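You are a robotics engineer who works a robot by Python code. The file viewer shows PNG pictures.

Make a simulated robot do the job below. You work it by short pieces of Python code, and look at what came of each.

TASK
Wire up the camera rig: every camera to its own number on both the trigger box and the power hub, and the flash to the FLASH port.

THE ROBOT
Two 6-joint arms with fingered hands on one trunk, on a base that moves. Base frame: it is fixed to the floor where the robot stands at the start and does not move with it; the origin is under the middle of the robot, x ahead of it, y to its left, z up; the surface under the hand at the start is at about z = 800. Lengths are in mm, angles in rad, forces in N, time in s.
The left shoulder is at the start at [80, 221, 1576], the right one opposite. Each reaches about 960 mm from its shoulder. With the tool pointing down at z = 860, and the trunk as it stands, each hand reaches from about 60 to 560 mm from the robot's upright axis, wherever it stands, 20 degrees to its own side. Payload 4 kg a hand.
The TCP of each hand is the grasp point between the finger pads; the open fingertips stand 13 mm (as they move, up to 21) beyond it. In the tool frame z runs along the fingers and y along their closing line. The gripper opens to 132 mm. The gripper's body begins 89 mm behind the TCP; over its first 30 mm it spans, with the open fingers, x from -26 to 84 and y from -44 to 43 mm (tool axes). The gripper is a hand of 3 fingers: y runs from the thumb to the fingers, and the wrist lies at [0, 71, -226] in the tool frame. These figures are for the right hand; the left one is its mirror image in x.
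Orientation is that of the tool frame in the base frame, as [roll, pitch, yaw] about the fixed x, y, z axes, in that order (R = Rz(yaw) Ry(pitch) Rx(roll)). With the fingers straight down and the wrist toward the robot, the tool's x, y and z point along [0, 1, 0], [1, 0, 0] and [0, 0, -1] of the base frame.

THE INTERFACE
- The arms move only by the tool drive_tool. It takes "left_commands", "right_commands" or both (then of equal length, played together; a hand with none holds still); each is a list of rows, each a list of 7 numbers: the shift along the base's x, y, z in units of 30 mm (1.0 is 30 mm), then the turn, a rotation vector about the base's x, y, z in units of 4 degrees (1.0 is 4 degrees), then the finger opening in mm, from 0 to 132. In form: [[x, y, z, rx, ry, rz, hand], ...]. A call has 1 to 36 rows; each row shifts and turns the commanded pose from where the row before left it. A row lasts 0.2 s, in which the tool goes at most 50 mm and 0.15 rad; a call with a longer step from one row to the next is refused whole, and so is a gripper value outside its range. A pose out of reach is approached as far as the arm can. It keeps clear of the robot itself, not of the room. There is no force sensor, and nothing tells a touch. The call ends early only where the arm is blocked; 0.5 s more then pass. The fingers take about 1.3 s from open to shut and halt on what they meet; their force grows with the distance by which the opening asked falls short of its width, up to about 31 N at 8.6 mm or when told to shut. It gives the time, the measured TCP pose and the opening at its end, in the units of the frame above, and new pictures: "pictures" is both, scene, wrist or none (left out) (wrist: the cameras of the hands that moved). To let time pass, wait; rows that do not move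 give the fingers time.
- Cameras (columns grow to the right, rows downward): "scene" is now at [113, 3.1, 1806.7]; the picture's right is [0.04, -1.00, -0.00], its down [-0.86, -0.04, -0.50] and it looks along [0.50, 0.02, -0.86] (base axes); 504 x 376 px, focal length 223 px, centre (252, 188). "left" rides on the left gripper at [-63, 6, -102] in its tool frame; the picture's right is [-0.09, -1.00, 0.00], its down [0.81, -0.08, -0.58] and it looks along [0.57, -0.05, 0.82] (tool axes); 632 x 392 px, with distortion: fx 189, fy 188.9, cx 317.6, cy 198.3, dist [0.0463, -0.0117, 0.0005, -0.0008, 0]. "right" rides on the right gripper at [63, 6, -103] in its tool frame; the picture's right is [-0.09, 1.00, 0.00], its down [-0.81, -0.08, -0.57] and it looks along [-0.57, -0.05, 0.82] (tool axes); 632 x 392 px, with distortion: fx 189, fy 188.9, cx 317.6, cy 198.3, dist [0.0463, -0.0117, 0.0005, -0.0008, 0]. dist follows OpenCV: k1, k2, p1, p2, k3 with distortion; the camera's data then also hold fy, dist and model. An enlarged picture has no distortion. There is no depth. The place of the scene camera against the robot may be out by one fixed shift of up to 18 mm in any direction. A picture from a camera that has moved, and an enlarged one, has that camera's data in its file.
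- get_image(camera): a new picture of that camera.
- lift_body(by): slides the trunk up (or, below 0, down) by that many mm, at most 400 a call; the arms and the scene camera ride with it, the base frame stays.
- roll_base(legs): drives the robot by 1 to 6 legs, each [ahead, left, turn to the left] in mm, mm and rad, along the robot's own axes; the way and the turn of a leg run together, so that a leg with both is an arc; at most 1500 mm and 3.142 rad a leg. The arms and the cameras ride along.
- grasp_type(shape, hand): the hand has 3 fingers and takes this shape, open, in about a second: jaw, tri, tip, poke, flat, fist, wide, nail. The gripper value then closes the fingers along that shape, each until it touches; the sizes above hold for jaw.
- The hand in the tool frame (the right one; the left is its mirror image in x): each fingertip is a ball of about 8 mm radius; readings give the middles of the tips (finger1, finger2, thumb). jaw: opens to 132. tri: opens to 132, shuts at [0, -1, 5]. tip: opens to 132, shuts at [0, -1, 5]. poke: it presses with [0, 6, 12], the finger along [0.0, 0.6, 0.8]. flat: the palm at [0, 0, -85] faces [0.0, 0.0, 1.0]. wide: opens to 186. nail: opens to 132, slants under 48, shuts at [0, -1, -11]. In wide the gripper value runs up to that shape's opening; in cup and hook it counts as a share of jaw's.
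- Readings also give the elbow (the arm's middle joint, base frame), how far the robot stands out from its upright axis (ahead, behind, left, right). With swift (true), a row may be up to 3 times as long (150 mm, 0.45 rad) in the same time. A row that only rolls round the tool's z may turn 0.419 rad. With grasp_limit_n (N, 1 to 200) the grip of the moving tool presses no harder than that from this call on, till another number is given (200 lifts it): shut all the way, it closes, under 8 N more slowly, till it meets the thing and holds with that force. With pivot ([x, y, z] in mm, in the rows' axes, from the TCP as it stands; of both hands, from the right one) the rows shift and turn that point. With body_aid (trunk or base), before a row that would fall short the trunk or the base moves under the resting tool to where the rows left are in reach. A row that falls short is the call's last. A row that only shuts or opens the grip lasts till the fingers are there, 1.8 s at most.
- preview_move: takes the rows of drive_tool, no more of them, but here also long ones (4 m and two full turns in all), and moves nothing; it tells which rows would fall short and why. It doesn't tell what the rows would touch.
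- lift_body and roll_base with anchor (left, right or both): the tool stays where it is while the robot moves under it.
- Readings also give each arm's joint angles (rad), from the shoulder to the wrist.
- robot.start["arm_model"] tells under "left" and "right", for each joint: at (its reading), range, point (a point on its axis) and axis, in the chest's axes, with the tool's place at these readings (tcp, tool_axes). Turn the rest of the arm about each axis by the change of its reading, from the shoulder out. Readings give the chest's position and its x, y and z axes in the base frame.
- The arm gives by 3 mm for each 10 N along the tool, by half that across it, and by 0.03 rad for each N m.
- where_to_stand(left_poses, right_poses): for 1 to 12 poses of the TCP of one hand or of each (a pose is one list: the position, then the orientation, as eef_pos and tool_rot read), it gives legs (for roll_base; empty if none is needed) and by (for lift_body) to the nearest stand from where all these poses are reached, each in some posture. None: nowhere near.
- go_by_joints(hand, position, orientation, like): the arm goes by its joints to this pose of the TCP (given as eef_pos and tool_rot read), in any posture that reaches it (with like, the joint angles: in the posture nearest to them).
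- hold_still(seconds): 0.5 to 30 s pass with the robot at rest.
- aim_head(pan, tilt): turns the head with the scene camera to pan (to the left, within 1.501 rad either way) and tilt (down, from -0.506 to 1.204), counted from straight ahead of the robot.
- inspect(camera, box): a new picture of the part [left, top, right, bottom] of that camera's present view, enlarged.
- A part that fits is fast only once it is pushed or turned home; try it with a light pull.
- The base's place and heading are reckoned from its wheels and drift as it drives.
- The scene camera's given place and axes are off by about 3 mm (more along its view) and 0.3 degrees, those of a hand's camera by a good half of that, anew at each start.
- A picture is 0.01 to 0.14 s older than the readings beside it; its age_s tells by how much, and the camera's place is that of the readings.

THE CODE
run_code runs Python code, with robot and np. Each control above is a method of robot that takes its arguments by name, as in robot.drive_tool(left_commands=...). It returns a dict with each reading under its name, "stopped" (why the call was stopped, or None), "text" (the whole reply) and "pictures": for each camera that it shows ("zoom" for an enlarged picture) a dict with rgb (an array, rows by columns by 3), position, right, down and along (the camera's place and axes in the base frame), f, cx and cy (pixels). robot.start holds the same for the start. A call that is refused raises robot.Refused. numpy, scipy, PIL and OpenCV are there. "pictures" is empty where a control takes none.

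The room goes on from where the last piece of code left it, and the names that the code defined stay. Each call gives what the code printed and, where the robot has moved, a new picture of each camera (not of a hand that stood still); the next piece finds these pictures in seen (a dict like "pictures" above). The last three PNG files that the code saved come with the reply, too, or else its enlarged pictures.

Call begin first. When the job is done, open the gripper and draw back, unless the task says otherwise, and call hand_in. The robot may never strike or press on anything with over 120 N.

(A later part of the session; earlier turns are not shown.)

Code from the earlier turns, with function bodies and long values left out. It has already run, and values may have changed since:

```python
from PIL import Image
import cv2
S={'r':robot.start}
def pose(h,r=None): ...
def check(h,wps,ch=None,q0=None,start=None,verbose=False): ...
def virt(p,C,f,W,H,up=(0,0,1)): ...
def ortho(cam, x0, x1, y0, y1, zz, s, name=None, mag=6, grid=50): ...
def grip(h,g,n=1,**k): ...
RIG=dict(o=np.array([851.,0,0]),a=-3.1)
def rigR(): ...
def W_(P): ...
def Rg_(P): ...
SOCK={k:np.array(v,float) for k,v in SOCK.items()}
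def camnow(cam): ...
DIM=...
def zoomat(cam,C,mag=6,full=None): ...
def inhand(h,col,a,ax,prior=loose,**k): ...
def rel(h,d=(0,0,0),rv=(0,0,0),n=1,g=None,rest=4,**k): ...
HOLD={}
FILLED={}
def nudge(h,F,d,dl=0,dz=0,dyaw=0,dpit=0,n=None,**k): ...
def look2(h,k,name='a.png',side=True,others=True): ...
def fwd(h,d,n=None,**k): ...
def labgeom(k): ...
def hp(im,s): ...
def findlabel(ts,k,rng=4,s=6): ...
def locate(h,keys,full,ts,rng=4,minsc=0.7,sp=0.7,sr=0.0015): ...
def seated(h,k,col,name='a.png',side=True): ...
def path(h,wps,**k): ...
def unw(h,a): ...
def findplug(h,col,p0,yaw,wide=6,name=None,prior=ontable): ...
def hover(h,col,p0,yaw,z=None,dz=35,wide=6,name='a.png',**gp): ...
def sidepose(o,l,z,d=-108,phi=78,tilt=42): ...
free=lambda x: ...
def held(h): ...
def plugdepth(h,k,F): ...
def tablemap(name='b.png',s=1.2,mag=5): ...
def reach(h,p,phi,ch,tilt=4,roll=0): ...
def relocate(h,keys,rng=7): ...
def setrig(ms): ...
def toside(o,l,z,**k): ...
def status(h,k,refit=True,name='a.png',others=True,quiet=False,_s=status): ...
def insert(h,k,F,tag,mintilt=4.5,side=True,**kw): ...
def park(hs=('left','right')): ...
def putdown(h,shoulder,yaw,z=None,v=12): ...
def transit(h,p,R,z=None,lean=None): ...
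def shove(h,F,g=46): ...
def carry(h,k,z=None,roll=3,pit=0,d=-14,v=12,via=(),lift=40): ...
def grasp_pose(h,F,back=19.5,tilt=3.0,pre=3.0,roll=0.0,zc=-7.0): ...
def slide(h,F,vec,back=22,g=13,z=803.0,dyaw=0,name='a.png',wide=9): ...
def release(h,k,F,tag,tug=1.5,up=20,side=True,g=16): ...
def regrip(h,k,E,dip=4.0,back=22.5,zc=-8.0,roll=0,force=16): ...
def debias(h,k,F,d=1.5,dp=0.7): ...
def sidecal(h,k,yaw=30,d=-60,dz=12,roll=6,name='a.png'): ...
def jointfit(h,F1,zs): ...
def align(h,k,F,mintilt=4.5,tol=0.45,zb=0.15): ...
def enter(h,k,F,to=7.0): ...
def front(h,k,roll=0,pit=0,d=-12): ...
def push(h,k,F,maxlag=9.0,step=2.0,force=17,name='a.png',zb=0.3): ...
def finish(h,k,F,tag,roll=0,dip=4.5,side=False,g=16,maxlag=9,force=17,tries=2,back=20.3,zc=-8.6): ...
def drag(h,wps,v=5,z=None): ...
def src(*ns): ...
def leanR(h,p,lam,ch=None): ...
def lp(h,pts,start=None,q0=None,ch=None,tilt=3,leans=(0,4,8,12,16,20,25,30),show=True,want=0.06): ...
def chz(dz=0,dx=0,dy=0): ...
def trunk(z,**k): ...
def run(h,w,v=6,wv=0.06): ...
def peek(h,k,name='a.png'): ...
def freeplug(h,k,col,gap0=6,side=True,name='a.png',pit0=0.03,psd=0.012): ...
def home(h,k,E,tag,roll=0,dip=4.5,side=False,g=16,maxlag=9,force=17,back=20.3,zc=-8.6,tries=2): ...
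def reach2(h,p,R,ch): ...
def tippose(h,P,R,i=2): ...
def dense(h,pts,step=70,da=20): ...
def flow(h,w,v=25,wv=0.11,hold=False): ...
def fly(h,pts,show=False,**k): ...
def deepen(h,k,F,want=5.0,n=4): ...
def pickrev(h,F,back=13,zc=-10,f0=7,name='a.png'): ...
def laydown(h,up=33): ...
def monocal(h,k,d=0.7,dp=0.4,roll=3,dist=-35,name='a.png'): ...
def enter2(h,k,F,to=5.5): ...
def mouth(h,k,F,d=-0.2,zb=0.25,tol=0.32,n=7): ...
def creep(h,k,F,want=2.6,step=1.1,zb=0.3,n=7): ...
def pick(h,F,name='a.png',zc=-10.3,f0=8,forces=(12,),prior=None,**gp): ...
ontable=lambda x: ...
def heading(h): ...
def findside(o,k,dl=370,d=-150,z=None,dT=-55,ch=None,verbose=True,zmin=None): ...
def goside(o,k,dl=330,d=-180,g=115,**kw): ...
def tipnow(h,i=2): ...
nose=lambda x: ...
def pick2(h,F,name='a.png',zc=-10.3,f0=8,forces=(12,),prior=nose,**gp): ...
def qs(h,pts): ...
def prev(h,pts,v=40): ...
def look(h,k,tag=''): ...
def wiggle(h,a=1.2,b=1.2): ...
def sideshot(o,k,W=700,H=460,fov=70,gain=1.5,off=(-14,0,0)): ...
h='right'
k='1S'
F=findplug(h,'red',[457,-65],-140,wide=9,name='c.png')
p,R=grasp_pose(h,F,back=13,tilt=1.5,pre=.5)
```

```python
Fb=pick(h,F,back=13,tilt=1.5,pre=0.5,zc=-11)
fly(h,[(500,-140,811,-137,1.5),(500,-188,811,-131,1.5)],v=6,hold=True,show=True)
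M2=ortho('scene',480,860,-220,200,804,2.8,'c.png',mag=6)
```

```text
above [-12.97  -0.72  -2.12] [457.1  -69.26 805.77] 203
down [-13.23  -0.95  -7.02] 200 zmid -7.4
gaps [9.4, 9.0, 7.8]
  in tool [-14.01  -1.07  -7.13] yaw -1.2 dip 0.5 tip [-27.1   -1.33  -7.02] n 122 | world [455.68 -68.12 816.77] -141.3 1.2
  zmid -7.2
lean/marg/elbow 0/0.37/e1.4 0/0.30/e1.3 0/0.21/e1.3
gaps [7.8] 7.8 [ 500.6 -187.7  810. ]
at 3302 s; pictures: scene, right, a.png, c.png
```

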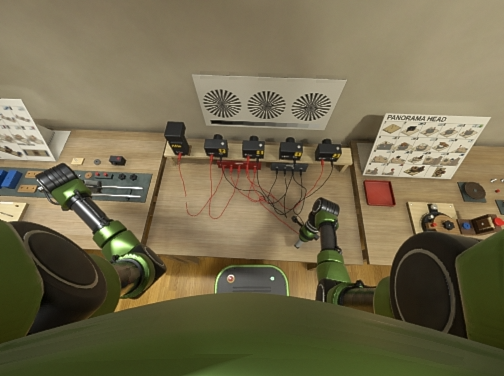

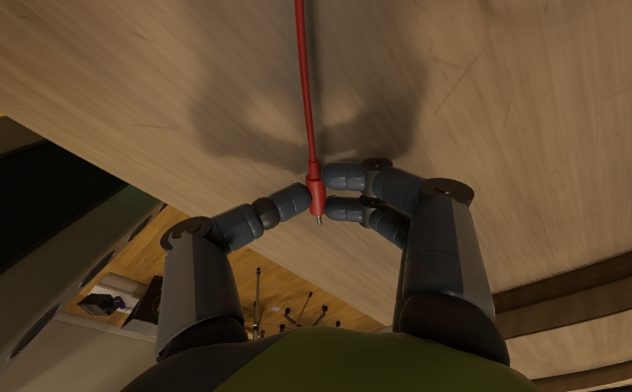

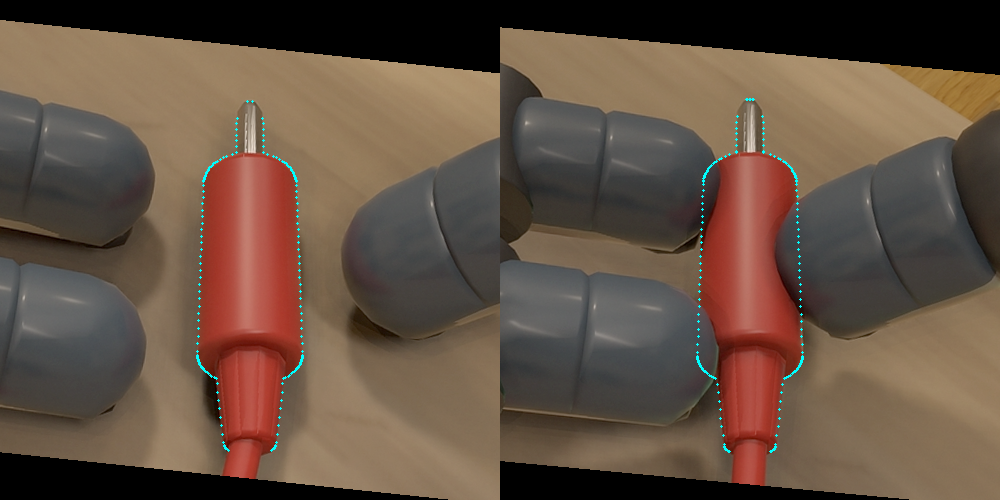

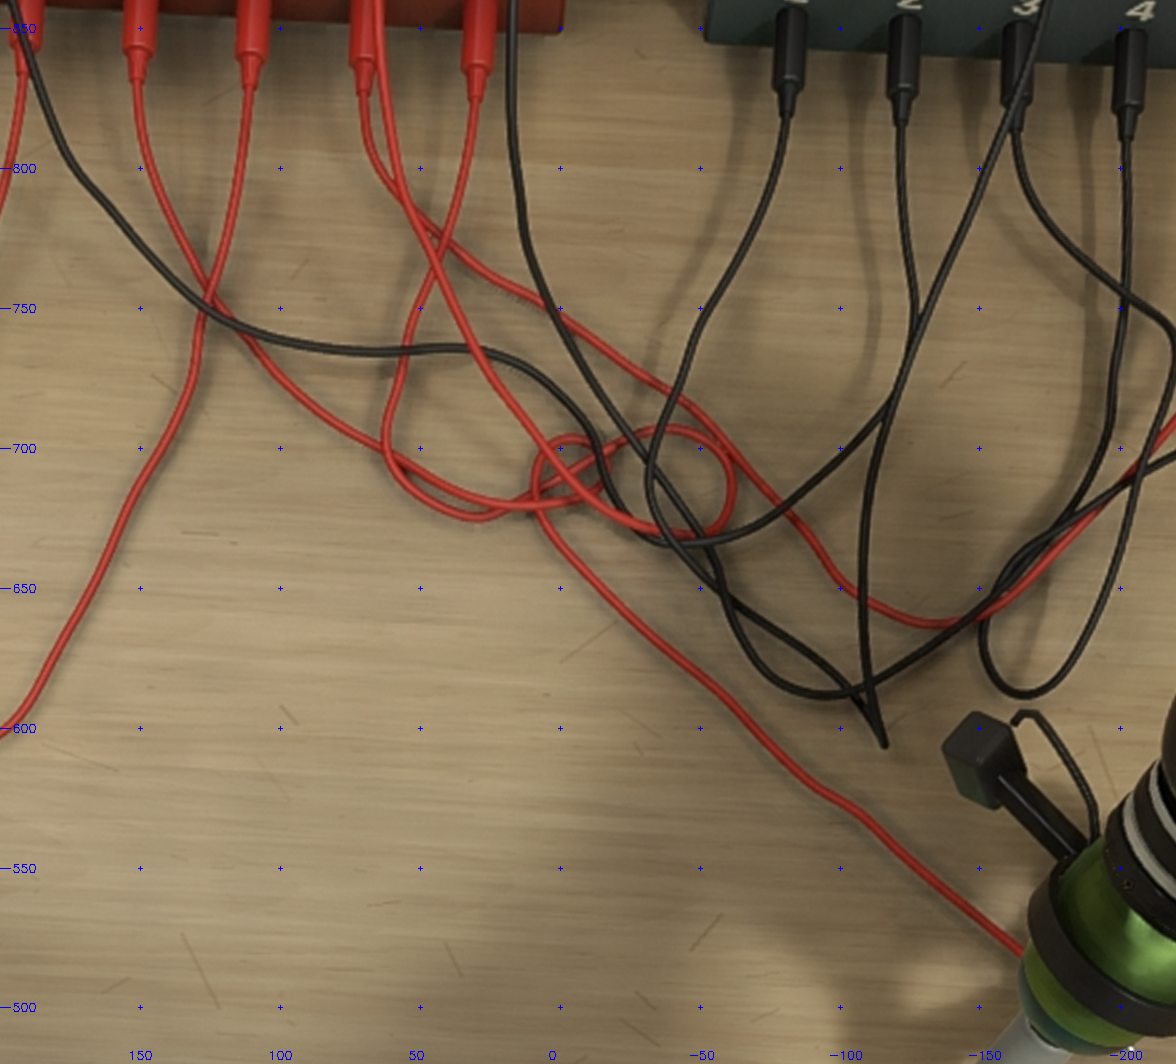

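```python
fly(h,[(493,-203,811,-130,1.5)],v=4,hold=True)
assert S['r']['right_finger_gap']>6.8
fly(h,[(486,-218,811,-130,1.5)],v=4,hold=True)
H=HOLD[h]; Fm=inhand(h,H['col'],H['a'],H['axt'])
M2=ortho('scene',480,860,-220,200,804,2.8,'c.png',mag=6)
```

```text
gaps [7.8] 7.8 [ 494.2 -204.   812.1]
gaps [7.8] 7.8 [ 486.6 -220.1  808.8]
  in tool [-13.89  -1.04  -7.13] yaw -0.7 dip 0.9 tip [-26.99  -1.19  -6.92] n 121 | world [ 475.58 -227.35  815.87] -130.7 0.6
at 3309 s; pictures: scene, right, c.png
```

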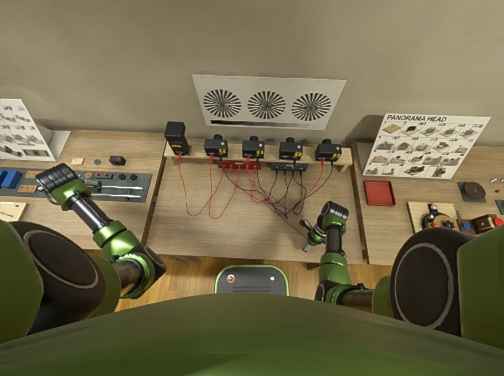

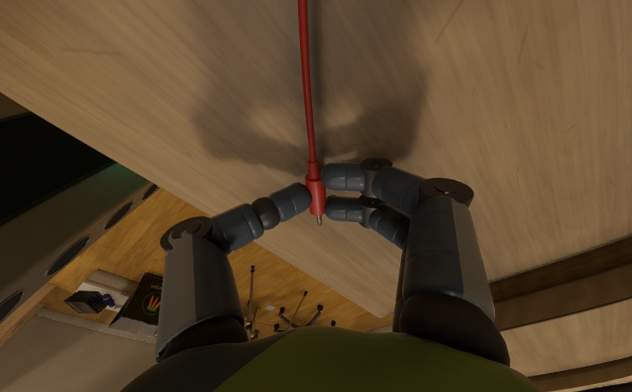

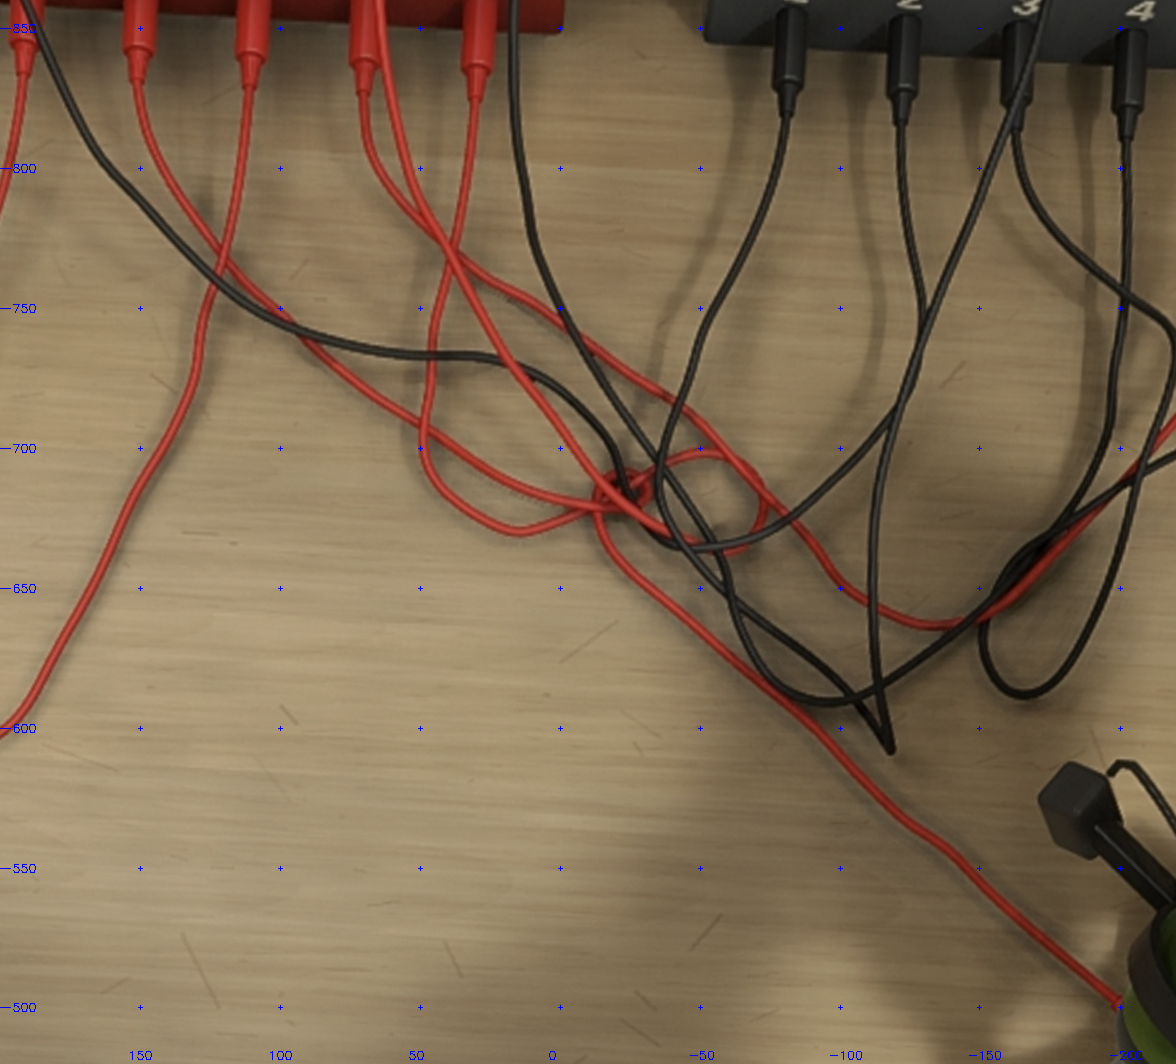

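```python
pts=[(495,-185,812,-110,1.5),(515,-130,813,-70,1.5),(545,-80,814,-30,1.5),(565,-60,815,-10,1.5)]
prev(h,pts); fly(h,pts,v=10,hold=True,show=True)
goside('left',k); print(S['r']['right_finger_gap'],S['r']['left_joint angles'])
M2=ortho('scene',440,860,-220,200,804,2.4,'c.png',mag=6)
```

```text
19 every row is in reach
right fingertips at the last pose, as now bent (base frame): [[554.0, -46.0, 827.0], [577.0, -50.0, 827.0], [562.0, -70.0, 829.0]]
lean/marg/elbow 0/0.16/e1.3 0/0.15/e1.3 0/0.13/e1.3 0/0.14/e1.3 0/0.17/e1.2 0/0.23/e1.2 0/0.31/e1.2
gaps [7.7] 7.7 [565.3 -60.7 816. ]
left 1S -180 (array([721.38, 113.8 , 960.74]), (72, 40, np.float64(0.21), -3, 213, -60, 941))
7.7 [-0.093, -0.112, 0.0, 1.59, 0.436, -0.6, -2.775]
at 3326 s; pictures: scene, right, left, c.png
```

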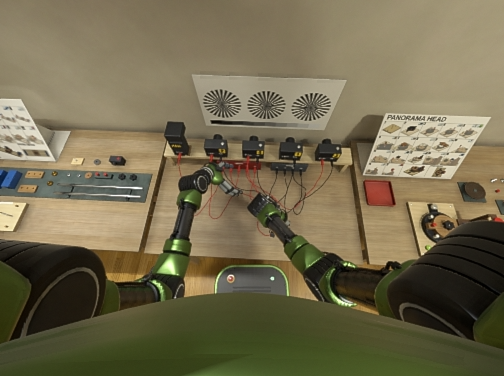

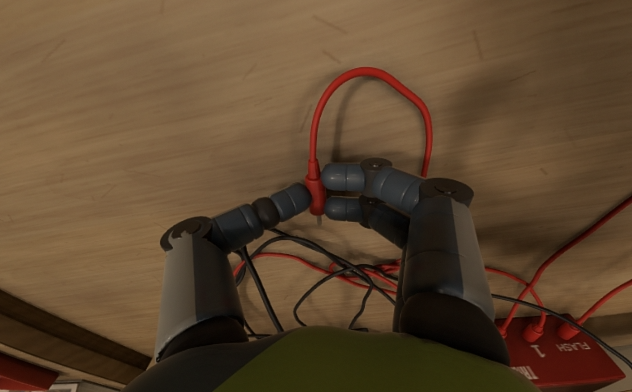

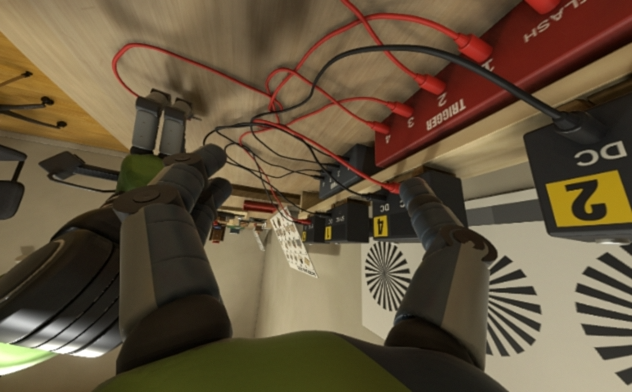

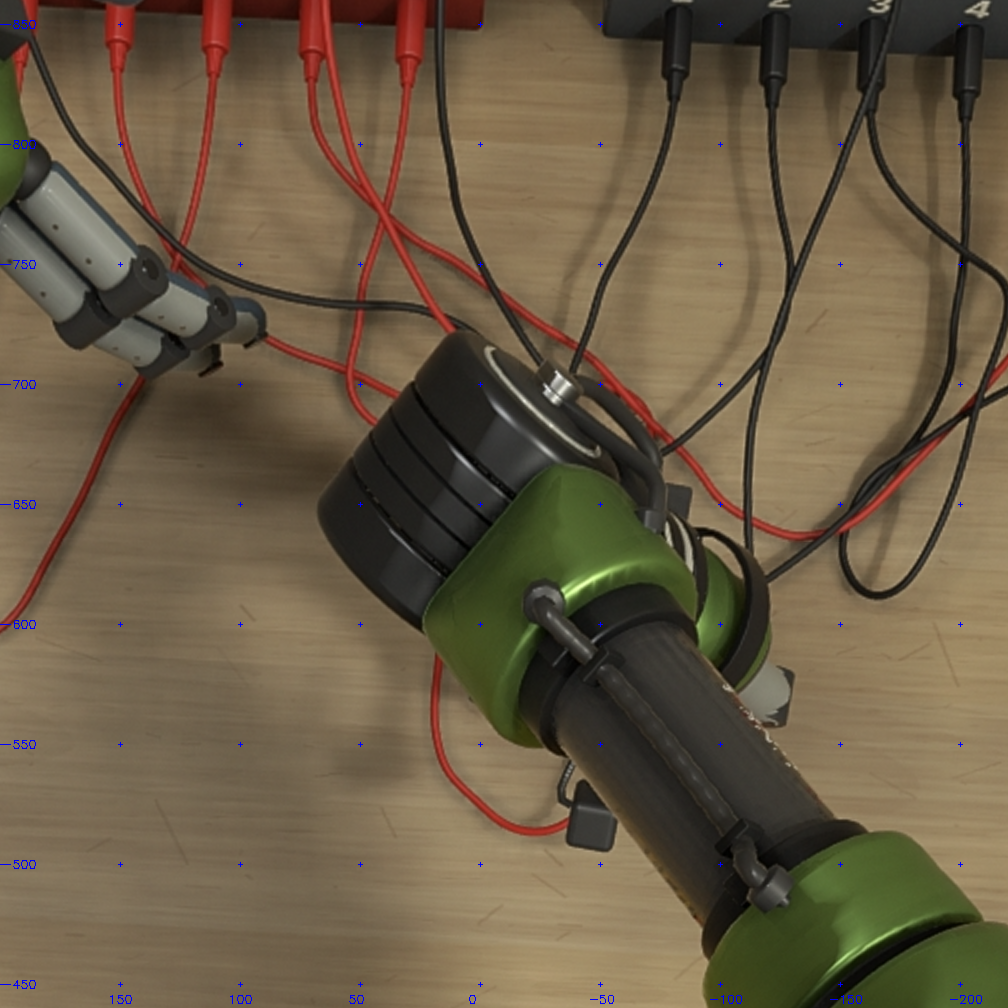

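```python
fly(h,[(580,-65,860,-8,2),(640,-82,895,-6,2)],v=12,hold=True,show=True)
trunk(1490,anchor='both'); print(S['r']['right_finger_gap']); held(h)
fly(h,[(700,-98,915,-4,2),(750,-106,924,-2,2)],v=9,hold=True,show=True)
H=HOLD[h]; Fm=inhand(h,H['col'],H['a'],H['axt'])
z=zoomat('left',np.array([710,-50,850.]),2.6); C=np.array([710,-50,850.]); v=virt(z,C,900*np.linalg.norm(C-z['position'])/260,900,700); Image.fromarray(v['rgb']).save('b.png')
```

```text
lean/marg/elbow 0/0.26/e1.3 0/0.26/e1.3 0/0.26/e1.3
gaps [7.7] 7.7 [639.5 -82.2 895.8]
chest [205.7, 46.5, 1490.8]
7.7
lean/marg/elbow 0/0.09/e1.5 0/0.15/e1.4
gaps [7.7] 7.7 [ 749.4 -105.8  924.2]
  in tool [-13.91  -1.06  -7.11] yaw -0.8 dip 1.1 tip [-27.01  -1.24  -6.86] n 118 | world [ 764.48 -107.8   933.44] -2.4 0.9
at 3337 s; pictures: scene, right, b.png
```

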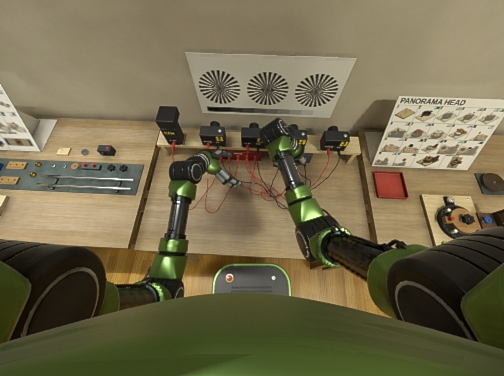

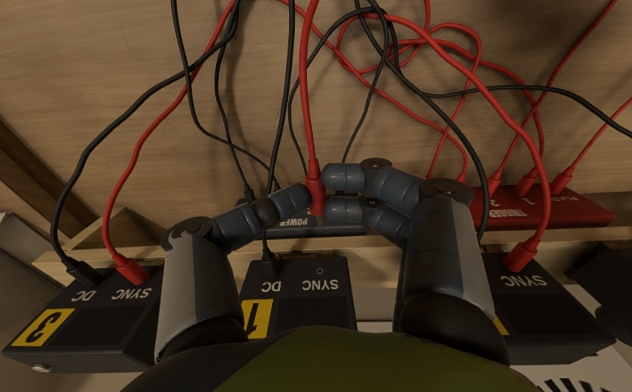

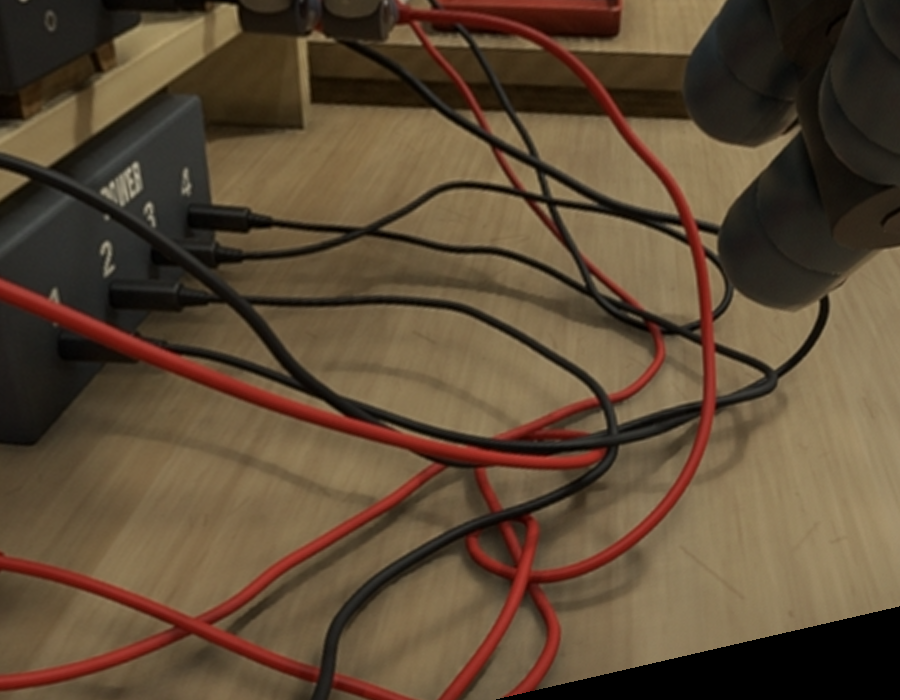

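```python
F=sidecal(h,k,yaw=20,d=-48,dz=8,roll=3); print(S['r']['right_finger_gap'])
```

```text
in tool [-13.99  -1.09  -7.11] yaw -0.8 dip 0.8 tip [-27.09  -1.27  -6.93] n 123 | world [ 786.54 -101.59  933.82] 16.8 0.2
  depth corr [ 0.89  0.91 -0.25]
1S tip(d,l,z) [-46.71  15.98   7.76] yaw 20.5 pit 0.5 n 124 side 44 | mono [-47.28  15.77   8.4 ] 0.3 | slip [-0.6  -0.05  0.72] rings 1S 1s p3 p4 1
hold [-14.59  -1.13  -6.38] dip 0.5
7.7
at 3339 s; pictures: scene, right, a.png
```

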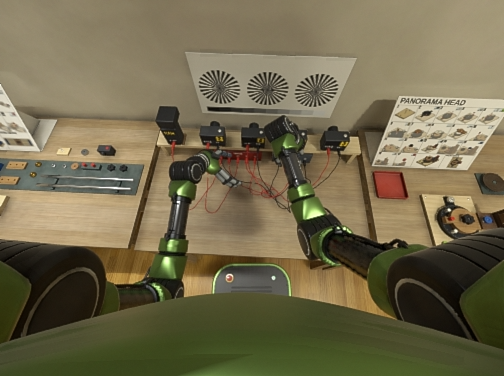

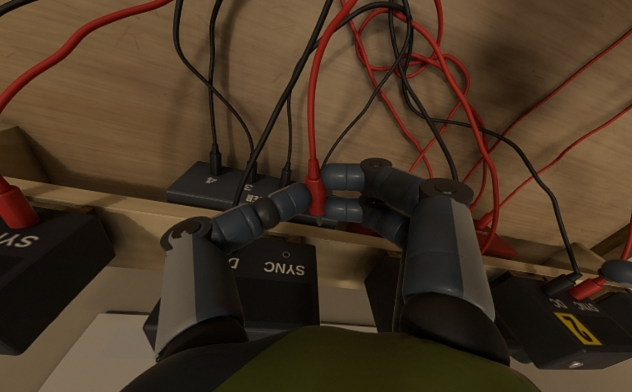

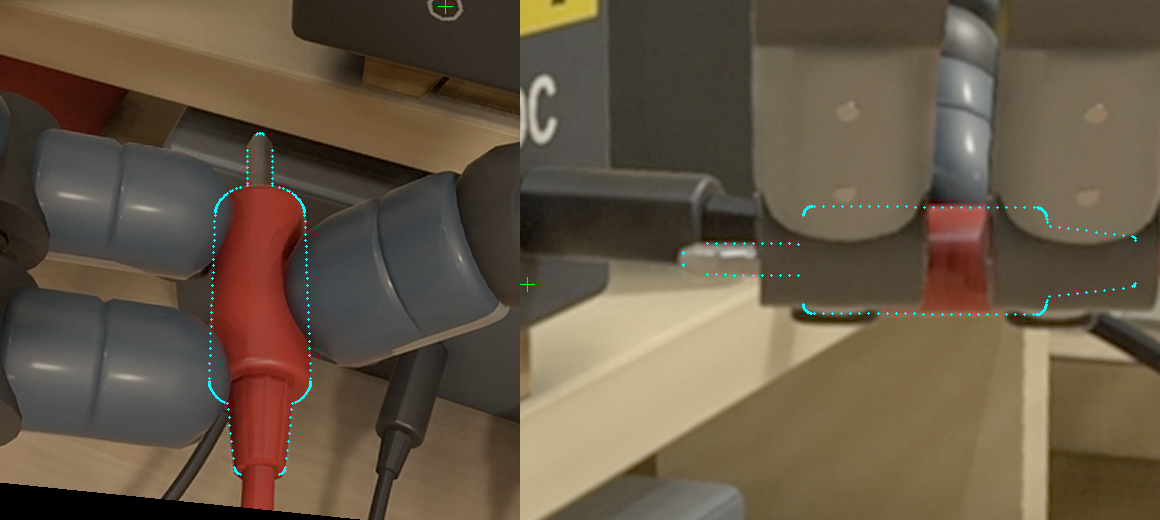

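```python
F=front(h,k); F=align(h,k,F,mintilt=-0.5); print(S['r']['right_finger_gap'],S['r']['right_joint angles'])
F=mouth(h,k,F,n=6); F=creep(h,k,F); print(S['r']['right_finger_gap'])
```

```text
1S [-12.02  -0.06  -0.18] y0.2 p-0.3 6
dip 0.5, plug pitch 0.0
1S [-2.05 -0.34  0.07] y-0.3 p0.3 4
7.5 [-0.248, 0.476, 0.0, 1.117, -0.677, -1.768, -1.347]
1S [-0.34 -0.55  0.13] y-0.3 p0.2 5
1S [-0.26 -0.54  0.24] y-0.3 p0.2 5
1S [-0.27  0.7   0.41] y-0.3 p0.2 4
1S [-0.78 -0.64 -0.09] y-0.3 p0.2 5
1S [-0.79  0.64  0.11] y-0.3 p0.1 5
1S [ 0.38 -0.09  0.29] y-0.3 p0.1 4
hand [ 0.38 -0.09  0.29] plug depth -0.0 yaw -0.7 pit 0.1 n 119 grip 7.3
hand [1.49 0.23 0.46] plug depth 1.2 yaw -0.0 pit 0.3 n 117 grip 6.9
hand [2.45 0.42 0.61] plug depth 1.9 yaw -0.7 pit -0.2 n 112 grip 6.9
hand [3.19 0.54 0.86] plug depth 3.0 yaw -0.8 pit 0.2 n 105 grip 7.6
7.6
at 3354 s; pictures: scene, right, a.png
```

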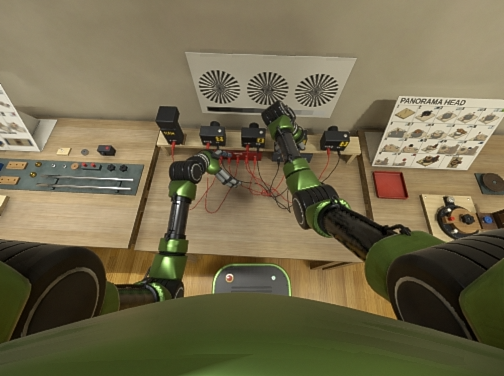

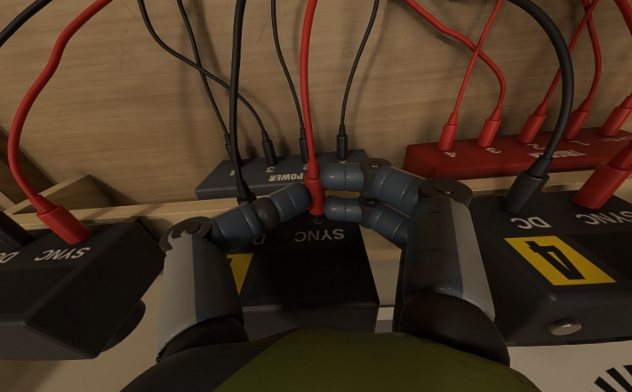

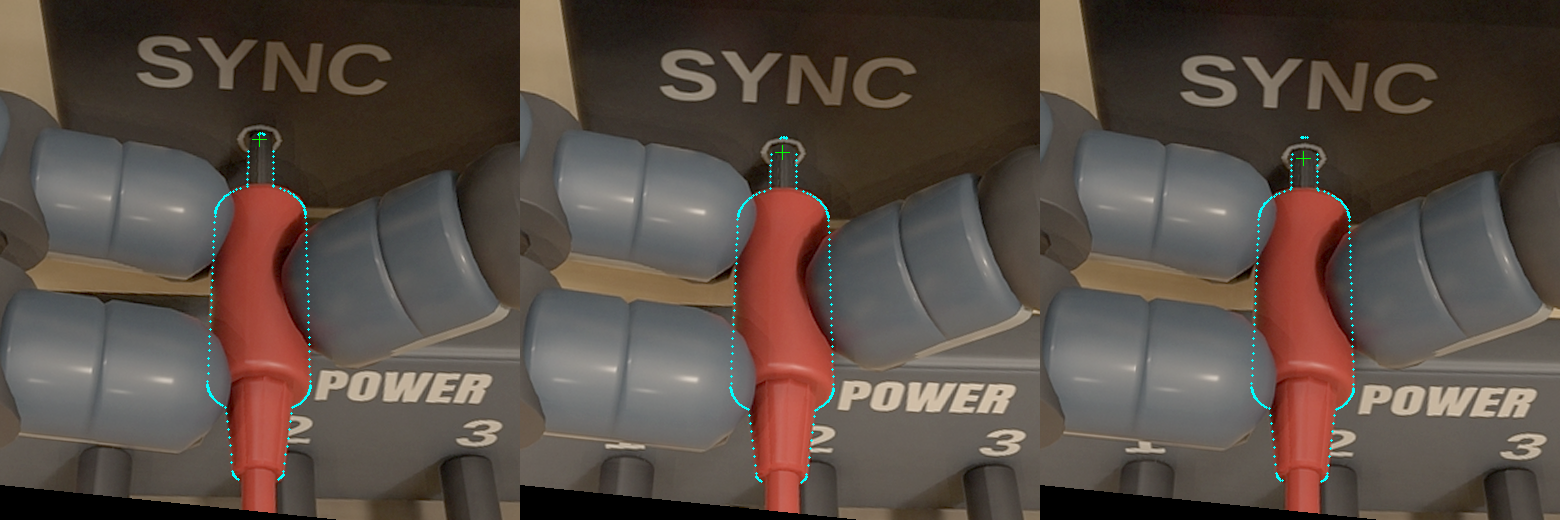

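```python
F=deepen(h,k,F,5.8,n=5); print(F['cmd'],F['tip'])
```

```text
hand [ 4.09 -0.18  0.45] plug depth 3.6 yaw 0.2 pit 0.4 n 104 grip 8.0
hand [4.4  0.12 0.7 ] plug depth 3.9 yaw -0.4 pit 0.3 n 105 grip 8.1
hand [ 5.53 -0.14  0.86] plug depth 4.8 yaw 0.2 pit 0.3 n 108 grip 7.7
hand [7.81 0.25 0.82] plug depth 7.2 yaw -0.7 pit 0.4 n 103 grip 7.7
8.87502743300911 [7.81 0.25 0.82]
at 3360 s; pictures: scene, right, a.png
```

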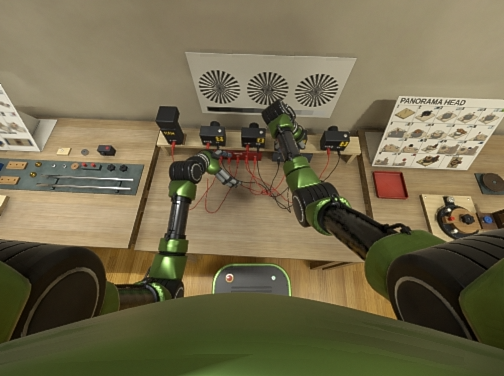

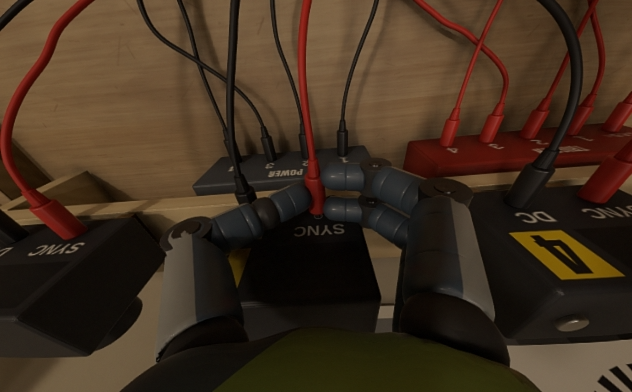

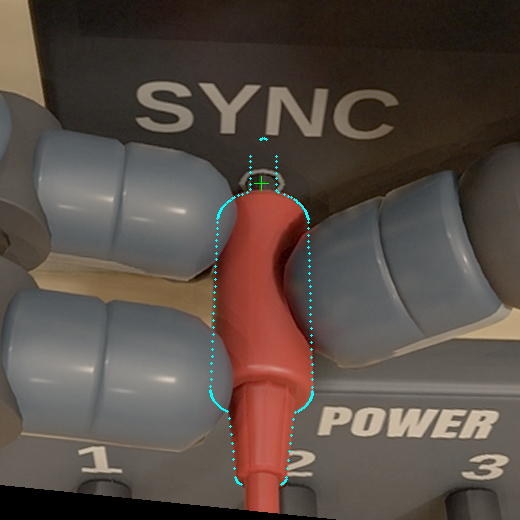

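```python
E=finish(h,k,F,'D',roll=0,dip=3,side=False,back=21.3,zc=-7.8,tries=1)
print(FILLED,len(FILLED))
```

```text
plug [-6.05  0.    0.14] yaw 0.1 pit 1.5 n 183
hold [-21.47  -1.41  -6.56] gap 5.8
1S [ 7.01 -0.01 -0.55] y0.1 p-0.1 6
cmd 9.0 hand [ 7.45 -0.72 -0.52] gap 6.3 yaw 1.1 n 81 grip 6.0
cmd 11.0 hand [ 8.14 -1.08  0.59] gap 5.2 yaw 1.6 n 83 grip 6.0
cmd 13.0 hand [ 9.61 -0.72 -0.22] gap 4.3 yaw 1.2 n 85 grip 6.0
cmd 15.0 hand [10.34 -0.53 -0.46] gap 3.9 yaw 0.9 n 82 grip 6.1
cmd 17.0 hand [13.59 -0.06  0.12] gap 0.5 yaw 0.1 n 85 grip 6.1
cmd 19.0 hand [15.28 -0.01  0.43] gap -0.6 yaw 0.1 n 89 grip 6.1
home
after light pull, hand [14.44 -0.05  0.76]
1S shoulder [ 0.77 -0.09  0.21] yaw 0.2 pit 1.1 n 176 1s p2 p3
{'TF': 'A', 'FS': 'A', '2S': 'B', 'T1': 'D', 'T2': 'B', 'T3': 'E', 'T4': 'C', '4S': 'C', 'P4': 'R1', '3S': 'E', 'P3': 'R2', '3D': 'R2', '4D': 'R1', '2D': 'L1', 'P2': 'L1', 'P1': 'L2', '1D': 'L2', '1S': 'D'} 18
at 3384 s; pictures: scene, right, a.png
```

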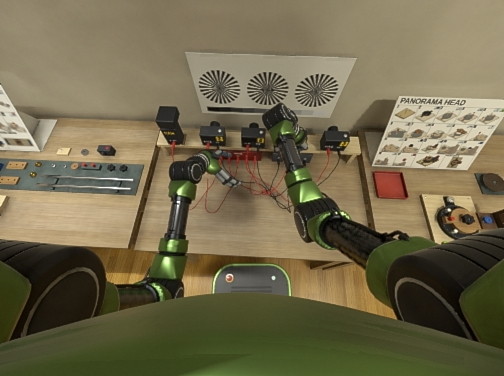

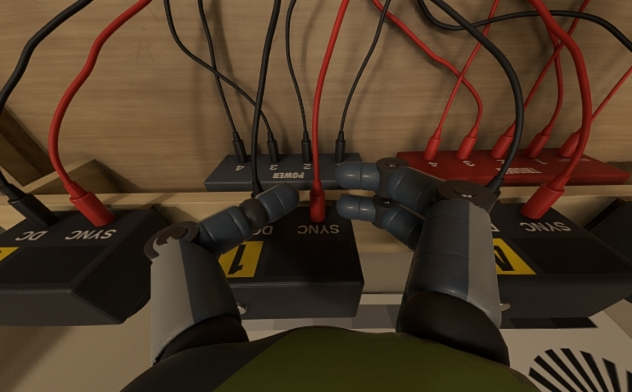

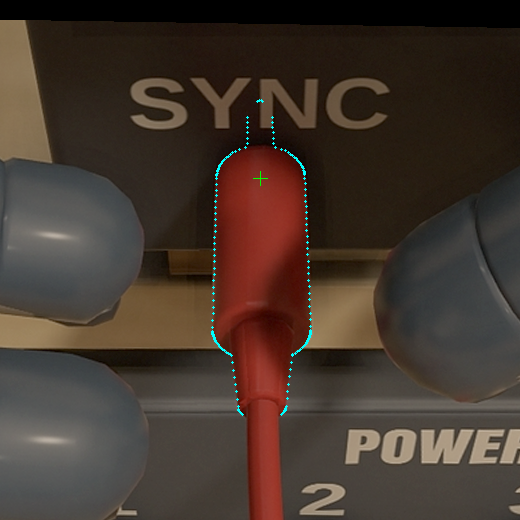

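```python
rel('right',rigR()@[-45,0,30],n=4); rel('right',[-30,0,15],n=2); park(['right'])
ims=[]
for kk in ['1S','3S','4S','P1','P3','T3']:
    try: ims.append(sideshot('left',kk,W=520,H=340,fov=75,off=(-14,-20,0)))
    except Exception as e: print(kk,e)
Image.fromarray(np.vstack([np.hstack(ims[:3]),np.hstack(ims[3:])])).save('a.png')
print(Rg_(camnow('left')['position']))
```

```text
[-180.44  212.95 1000.84]
at 3394 s; pictures: scene, right, a.png
```

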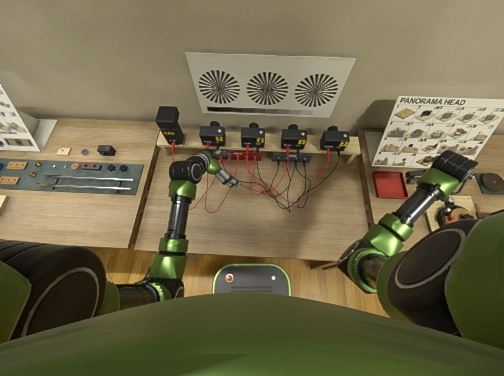

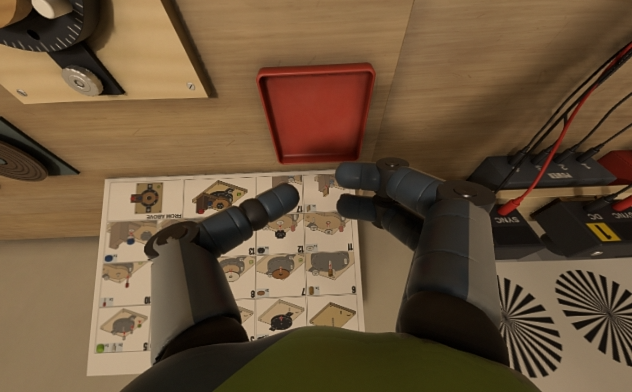

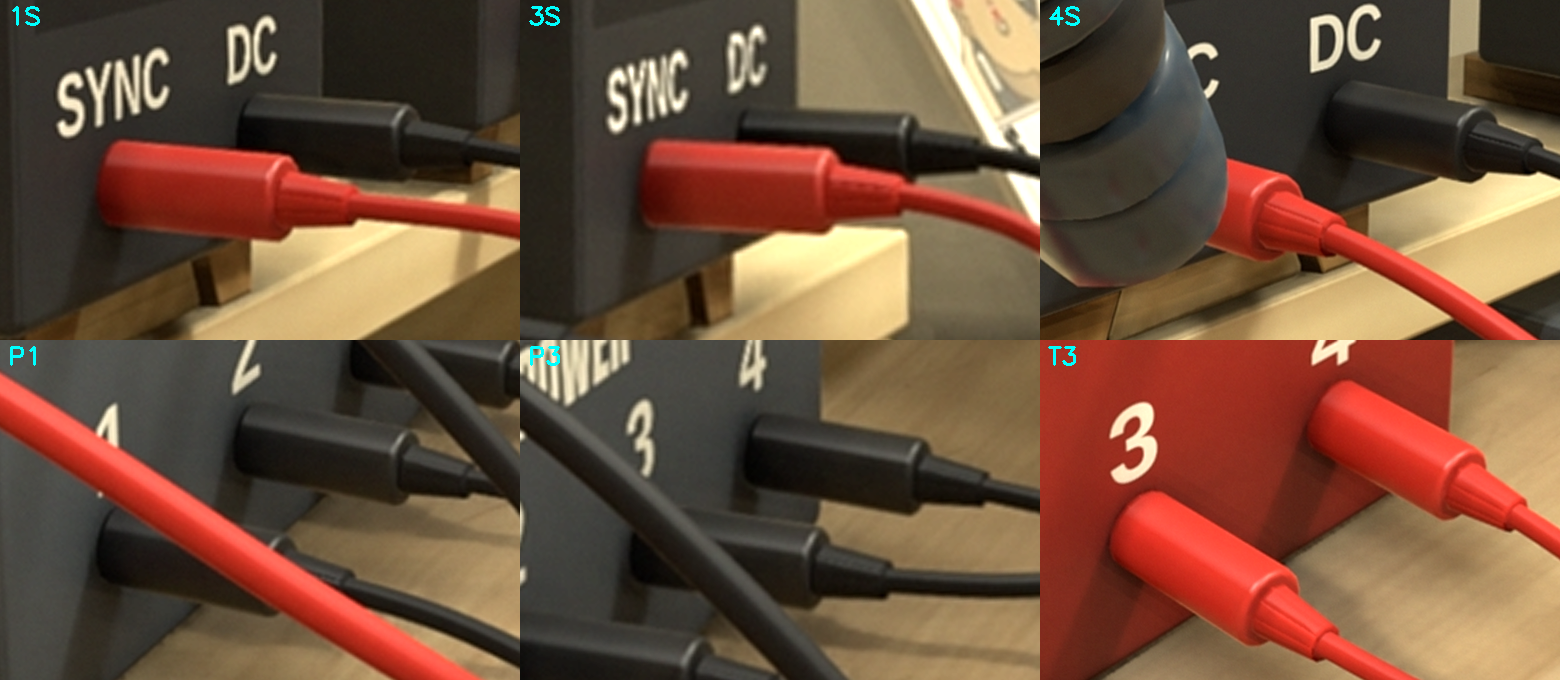

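```python
print({k_:SOCK[k_].round(1).tolist() for k_ in SOCK})
colof=lambda k_: 'black' if (k_[0]=='P' or k_[-1]=='D') else 'red'
RES={}
def survey(h,l,keys):
    q=W_([-100,l,990]); fly(h,[(q[0],q[1],q[2],RIG['a'],0)]); ims=[]
    for kk in keys:
        try:
            E=seated(h,kk,colof(kk),name=None,side=False); RES[kk]=(round(-E['gap'],2),E['n']); im=cv2.resize(E['im'],(390,390)); cv2.putText(im,'%s %.1f'%(kk,-E['gap']),(8,24),0,0.8,(0,255,255),2); ims.append(im)
        except Exception as e: print(kk,'failed',repr(e))
    return ims
p,R=pose('left'); path('left',[(p+rigR()@[-25,0,30],R)])
ims=survey('left',35,['4S','4D','T4','T3'])
ims+=survey('left',195,['2S','2D','TF','T1'])
Image.fromarray(np.vstack([np.hstack(ims[:4]),np.hstack(ims[4:8])])).save('a.png')
```

```text
{'TF': [0.0, 182.5, 822.5], 'T1': [0.0, 142.5, 822.5], 'T2': [0.0, 102.5, 822.5], 'T3': [0.0, 62.5, 822.5], 'T4': [0.0, 22.5, 822.5], 'P1': [0.0, -87.5, 822.5], 'P2': [0.0, -127.5, 822.5], 'P3': [0.0, -167.5, 822.5], 'P4': [0.0, -207.5, 822.5], 'FS': [0.0, 372.5, 925.5], '2S': [0.0, 224.5, 925.5], '2D': [0.0, 180.5, 925.5], '4S': [0.0, 54.5, 925.5], '4D': [0.0, 10.5, 925.5], '1S': [0.0, -115.5, 925.5], '1D': [0.0, -159.5, 925.5], '3S': [0.0, -285.5, 925.5], '3D': [0.0, -329.5, 925.5]}
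4S shoulder [ 0.09 -0.03  0.16] yaw 0.1 pit -0.0 n 140 4s 4d t4 t2
4D shoulder [ 0.55 -0.09  0.  ] yaw -0.0 pit -0.2 n 91 4d 4s t4
T4 shoulder [0.29 0.06 0.06] yaw -0.0 pit -1.0 n 183 t4 t2 4d 4s p1
T3 shoulder [0.3  0.16 0.02] yaw 0.7 pit -1.4 n 135 t2 t4 t1 4s 4d
2S shoulder [ 0.49 -0.02  0.12] yaw 0.0 pit 1.0 n 168 2s 2d tf
2D shoulder [ 0.04 -0.18  0.02] yaw 0.0 pit -0.2 n 119 2d 2s tf t1 t2
TF shoulder [ 0.19  0.05 -0.01] yaw 0.2 pit -1.7 n 195 tf t1 t2 2d 2s
T1 shoulder [-0.02 -0.06  0.08] yaw 0.2 pit -1.6 n 197 t1 tf t2 2d
at 3405 s; pictures: scene, left, a.png
```

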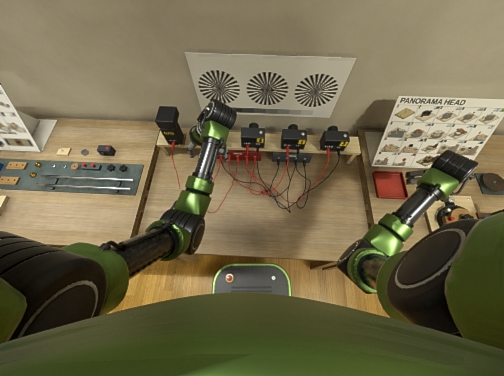

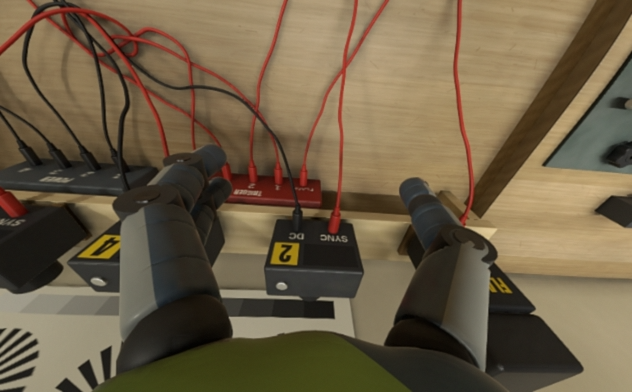

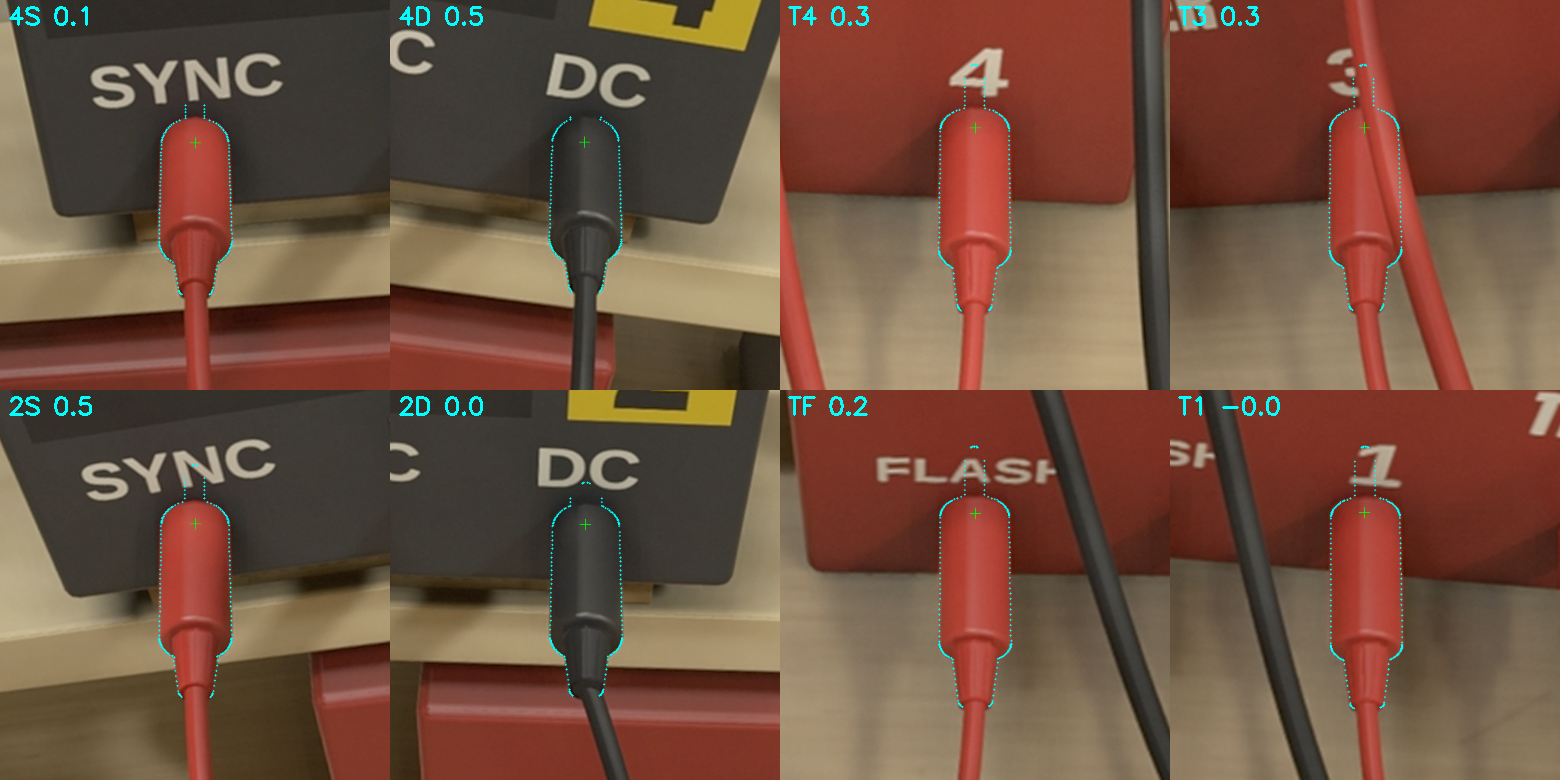

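```python
ims=survey('left',120,['T2'])+survey('left',372,['FS'])
rel('left',[-40,0,20],n=2); grip('left',22,5); park(['left'])
fly('right',[(700,-350,1000,-4,8)]); grip('right',115,5)
ims+=survey('right',-110,['P1','P2','1S','1D'])+survey('right',-190,['P3','P4'])+survey('right',-308,['3S','3D'])
ims=[cv2.resize(i,(312,312)) for i in ims]
Image.fromarray(np.vstack([np.hstack(ims[:5]),np.hstack(ims[5:10])])).save('a.png'); print(RES)
```

```text
T2 shoulder [0.22 0.02 0.06] yaw 0.0 pit -1.0 n 196 t2 t1 t3 tf 4s
FS shoulder [0.78 0.11 0.16] yaw 0.3 pit 1.6 n 172 fs
P1 shoulder [0.67 0.07 0.04] yaw -0.4 pit 0.7 n 181 p1 p2 p3 1s t4 p4
P2 shoulder [ 0.47 -0.21  0.01] yaw 0.6 pit 2.0 n 159 p2 p1 p3 p4 1s 1d
1S shoulder [ 0.45 -0.12  0.13] yaw 0.2 pit -0.5 n 145 1s 1d p2 p1 p3
1D shoulder [ 1.37 -0.39  0.08] yaw -0.1 pit 2.2 n 113 1d 1s p3 p2 p4 p1
P3 shoulder [ 0.44 -0.1   0.01] yaw 1.2 pit 2.7 n 208 p3 p2 p4 p1 1d 1s
P4 shoulder [-0.23 -0.16  0.02] yaw 0.4 pit 3.2 n 209 p4 p3 p2 1d p1
3S shoulder [-0.    0.02  0.06] yaw -0.2 pit 0.9 n 169 3s 3d p4
3D shoulder [ 1.03 -0.13  0.11] yaw 0.1 pit 2.9 n 154 3d 3s
{'4S': (np.float64(0.09), 140), '4D': (np.float64(0.55), 91), 'T4': (np.float64(0.29), 183), 'T3': (np.float64(0.3), 135), '2S': (np.float64(0.49), 168), '2D': (np.float64(0.04), 119), 'TF': (np.float64(0.19), 195), 'T1': (np.float64(-0.02), 197), 'T2': (np.float64(0.22), 196), 'FS': (np.float64(0.78), 172), 'P1': (np.float64(0.67), 181), 'P2': (np.float64(0.47), 159), '1S': (np.float64(0.45), 145), '1D': (np.float64(1.37), 113), 'P3': (np.float64(0.44), 208), 'P4': (np.float64(-0.23), 209), '3S': (np.float64(-0.0), 169), '3D': (np.float64(1.03), 154)}
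at 3438 s; pictures: scene, right, left, a.png
```

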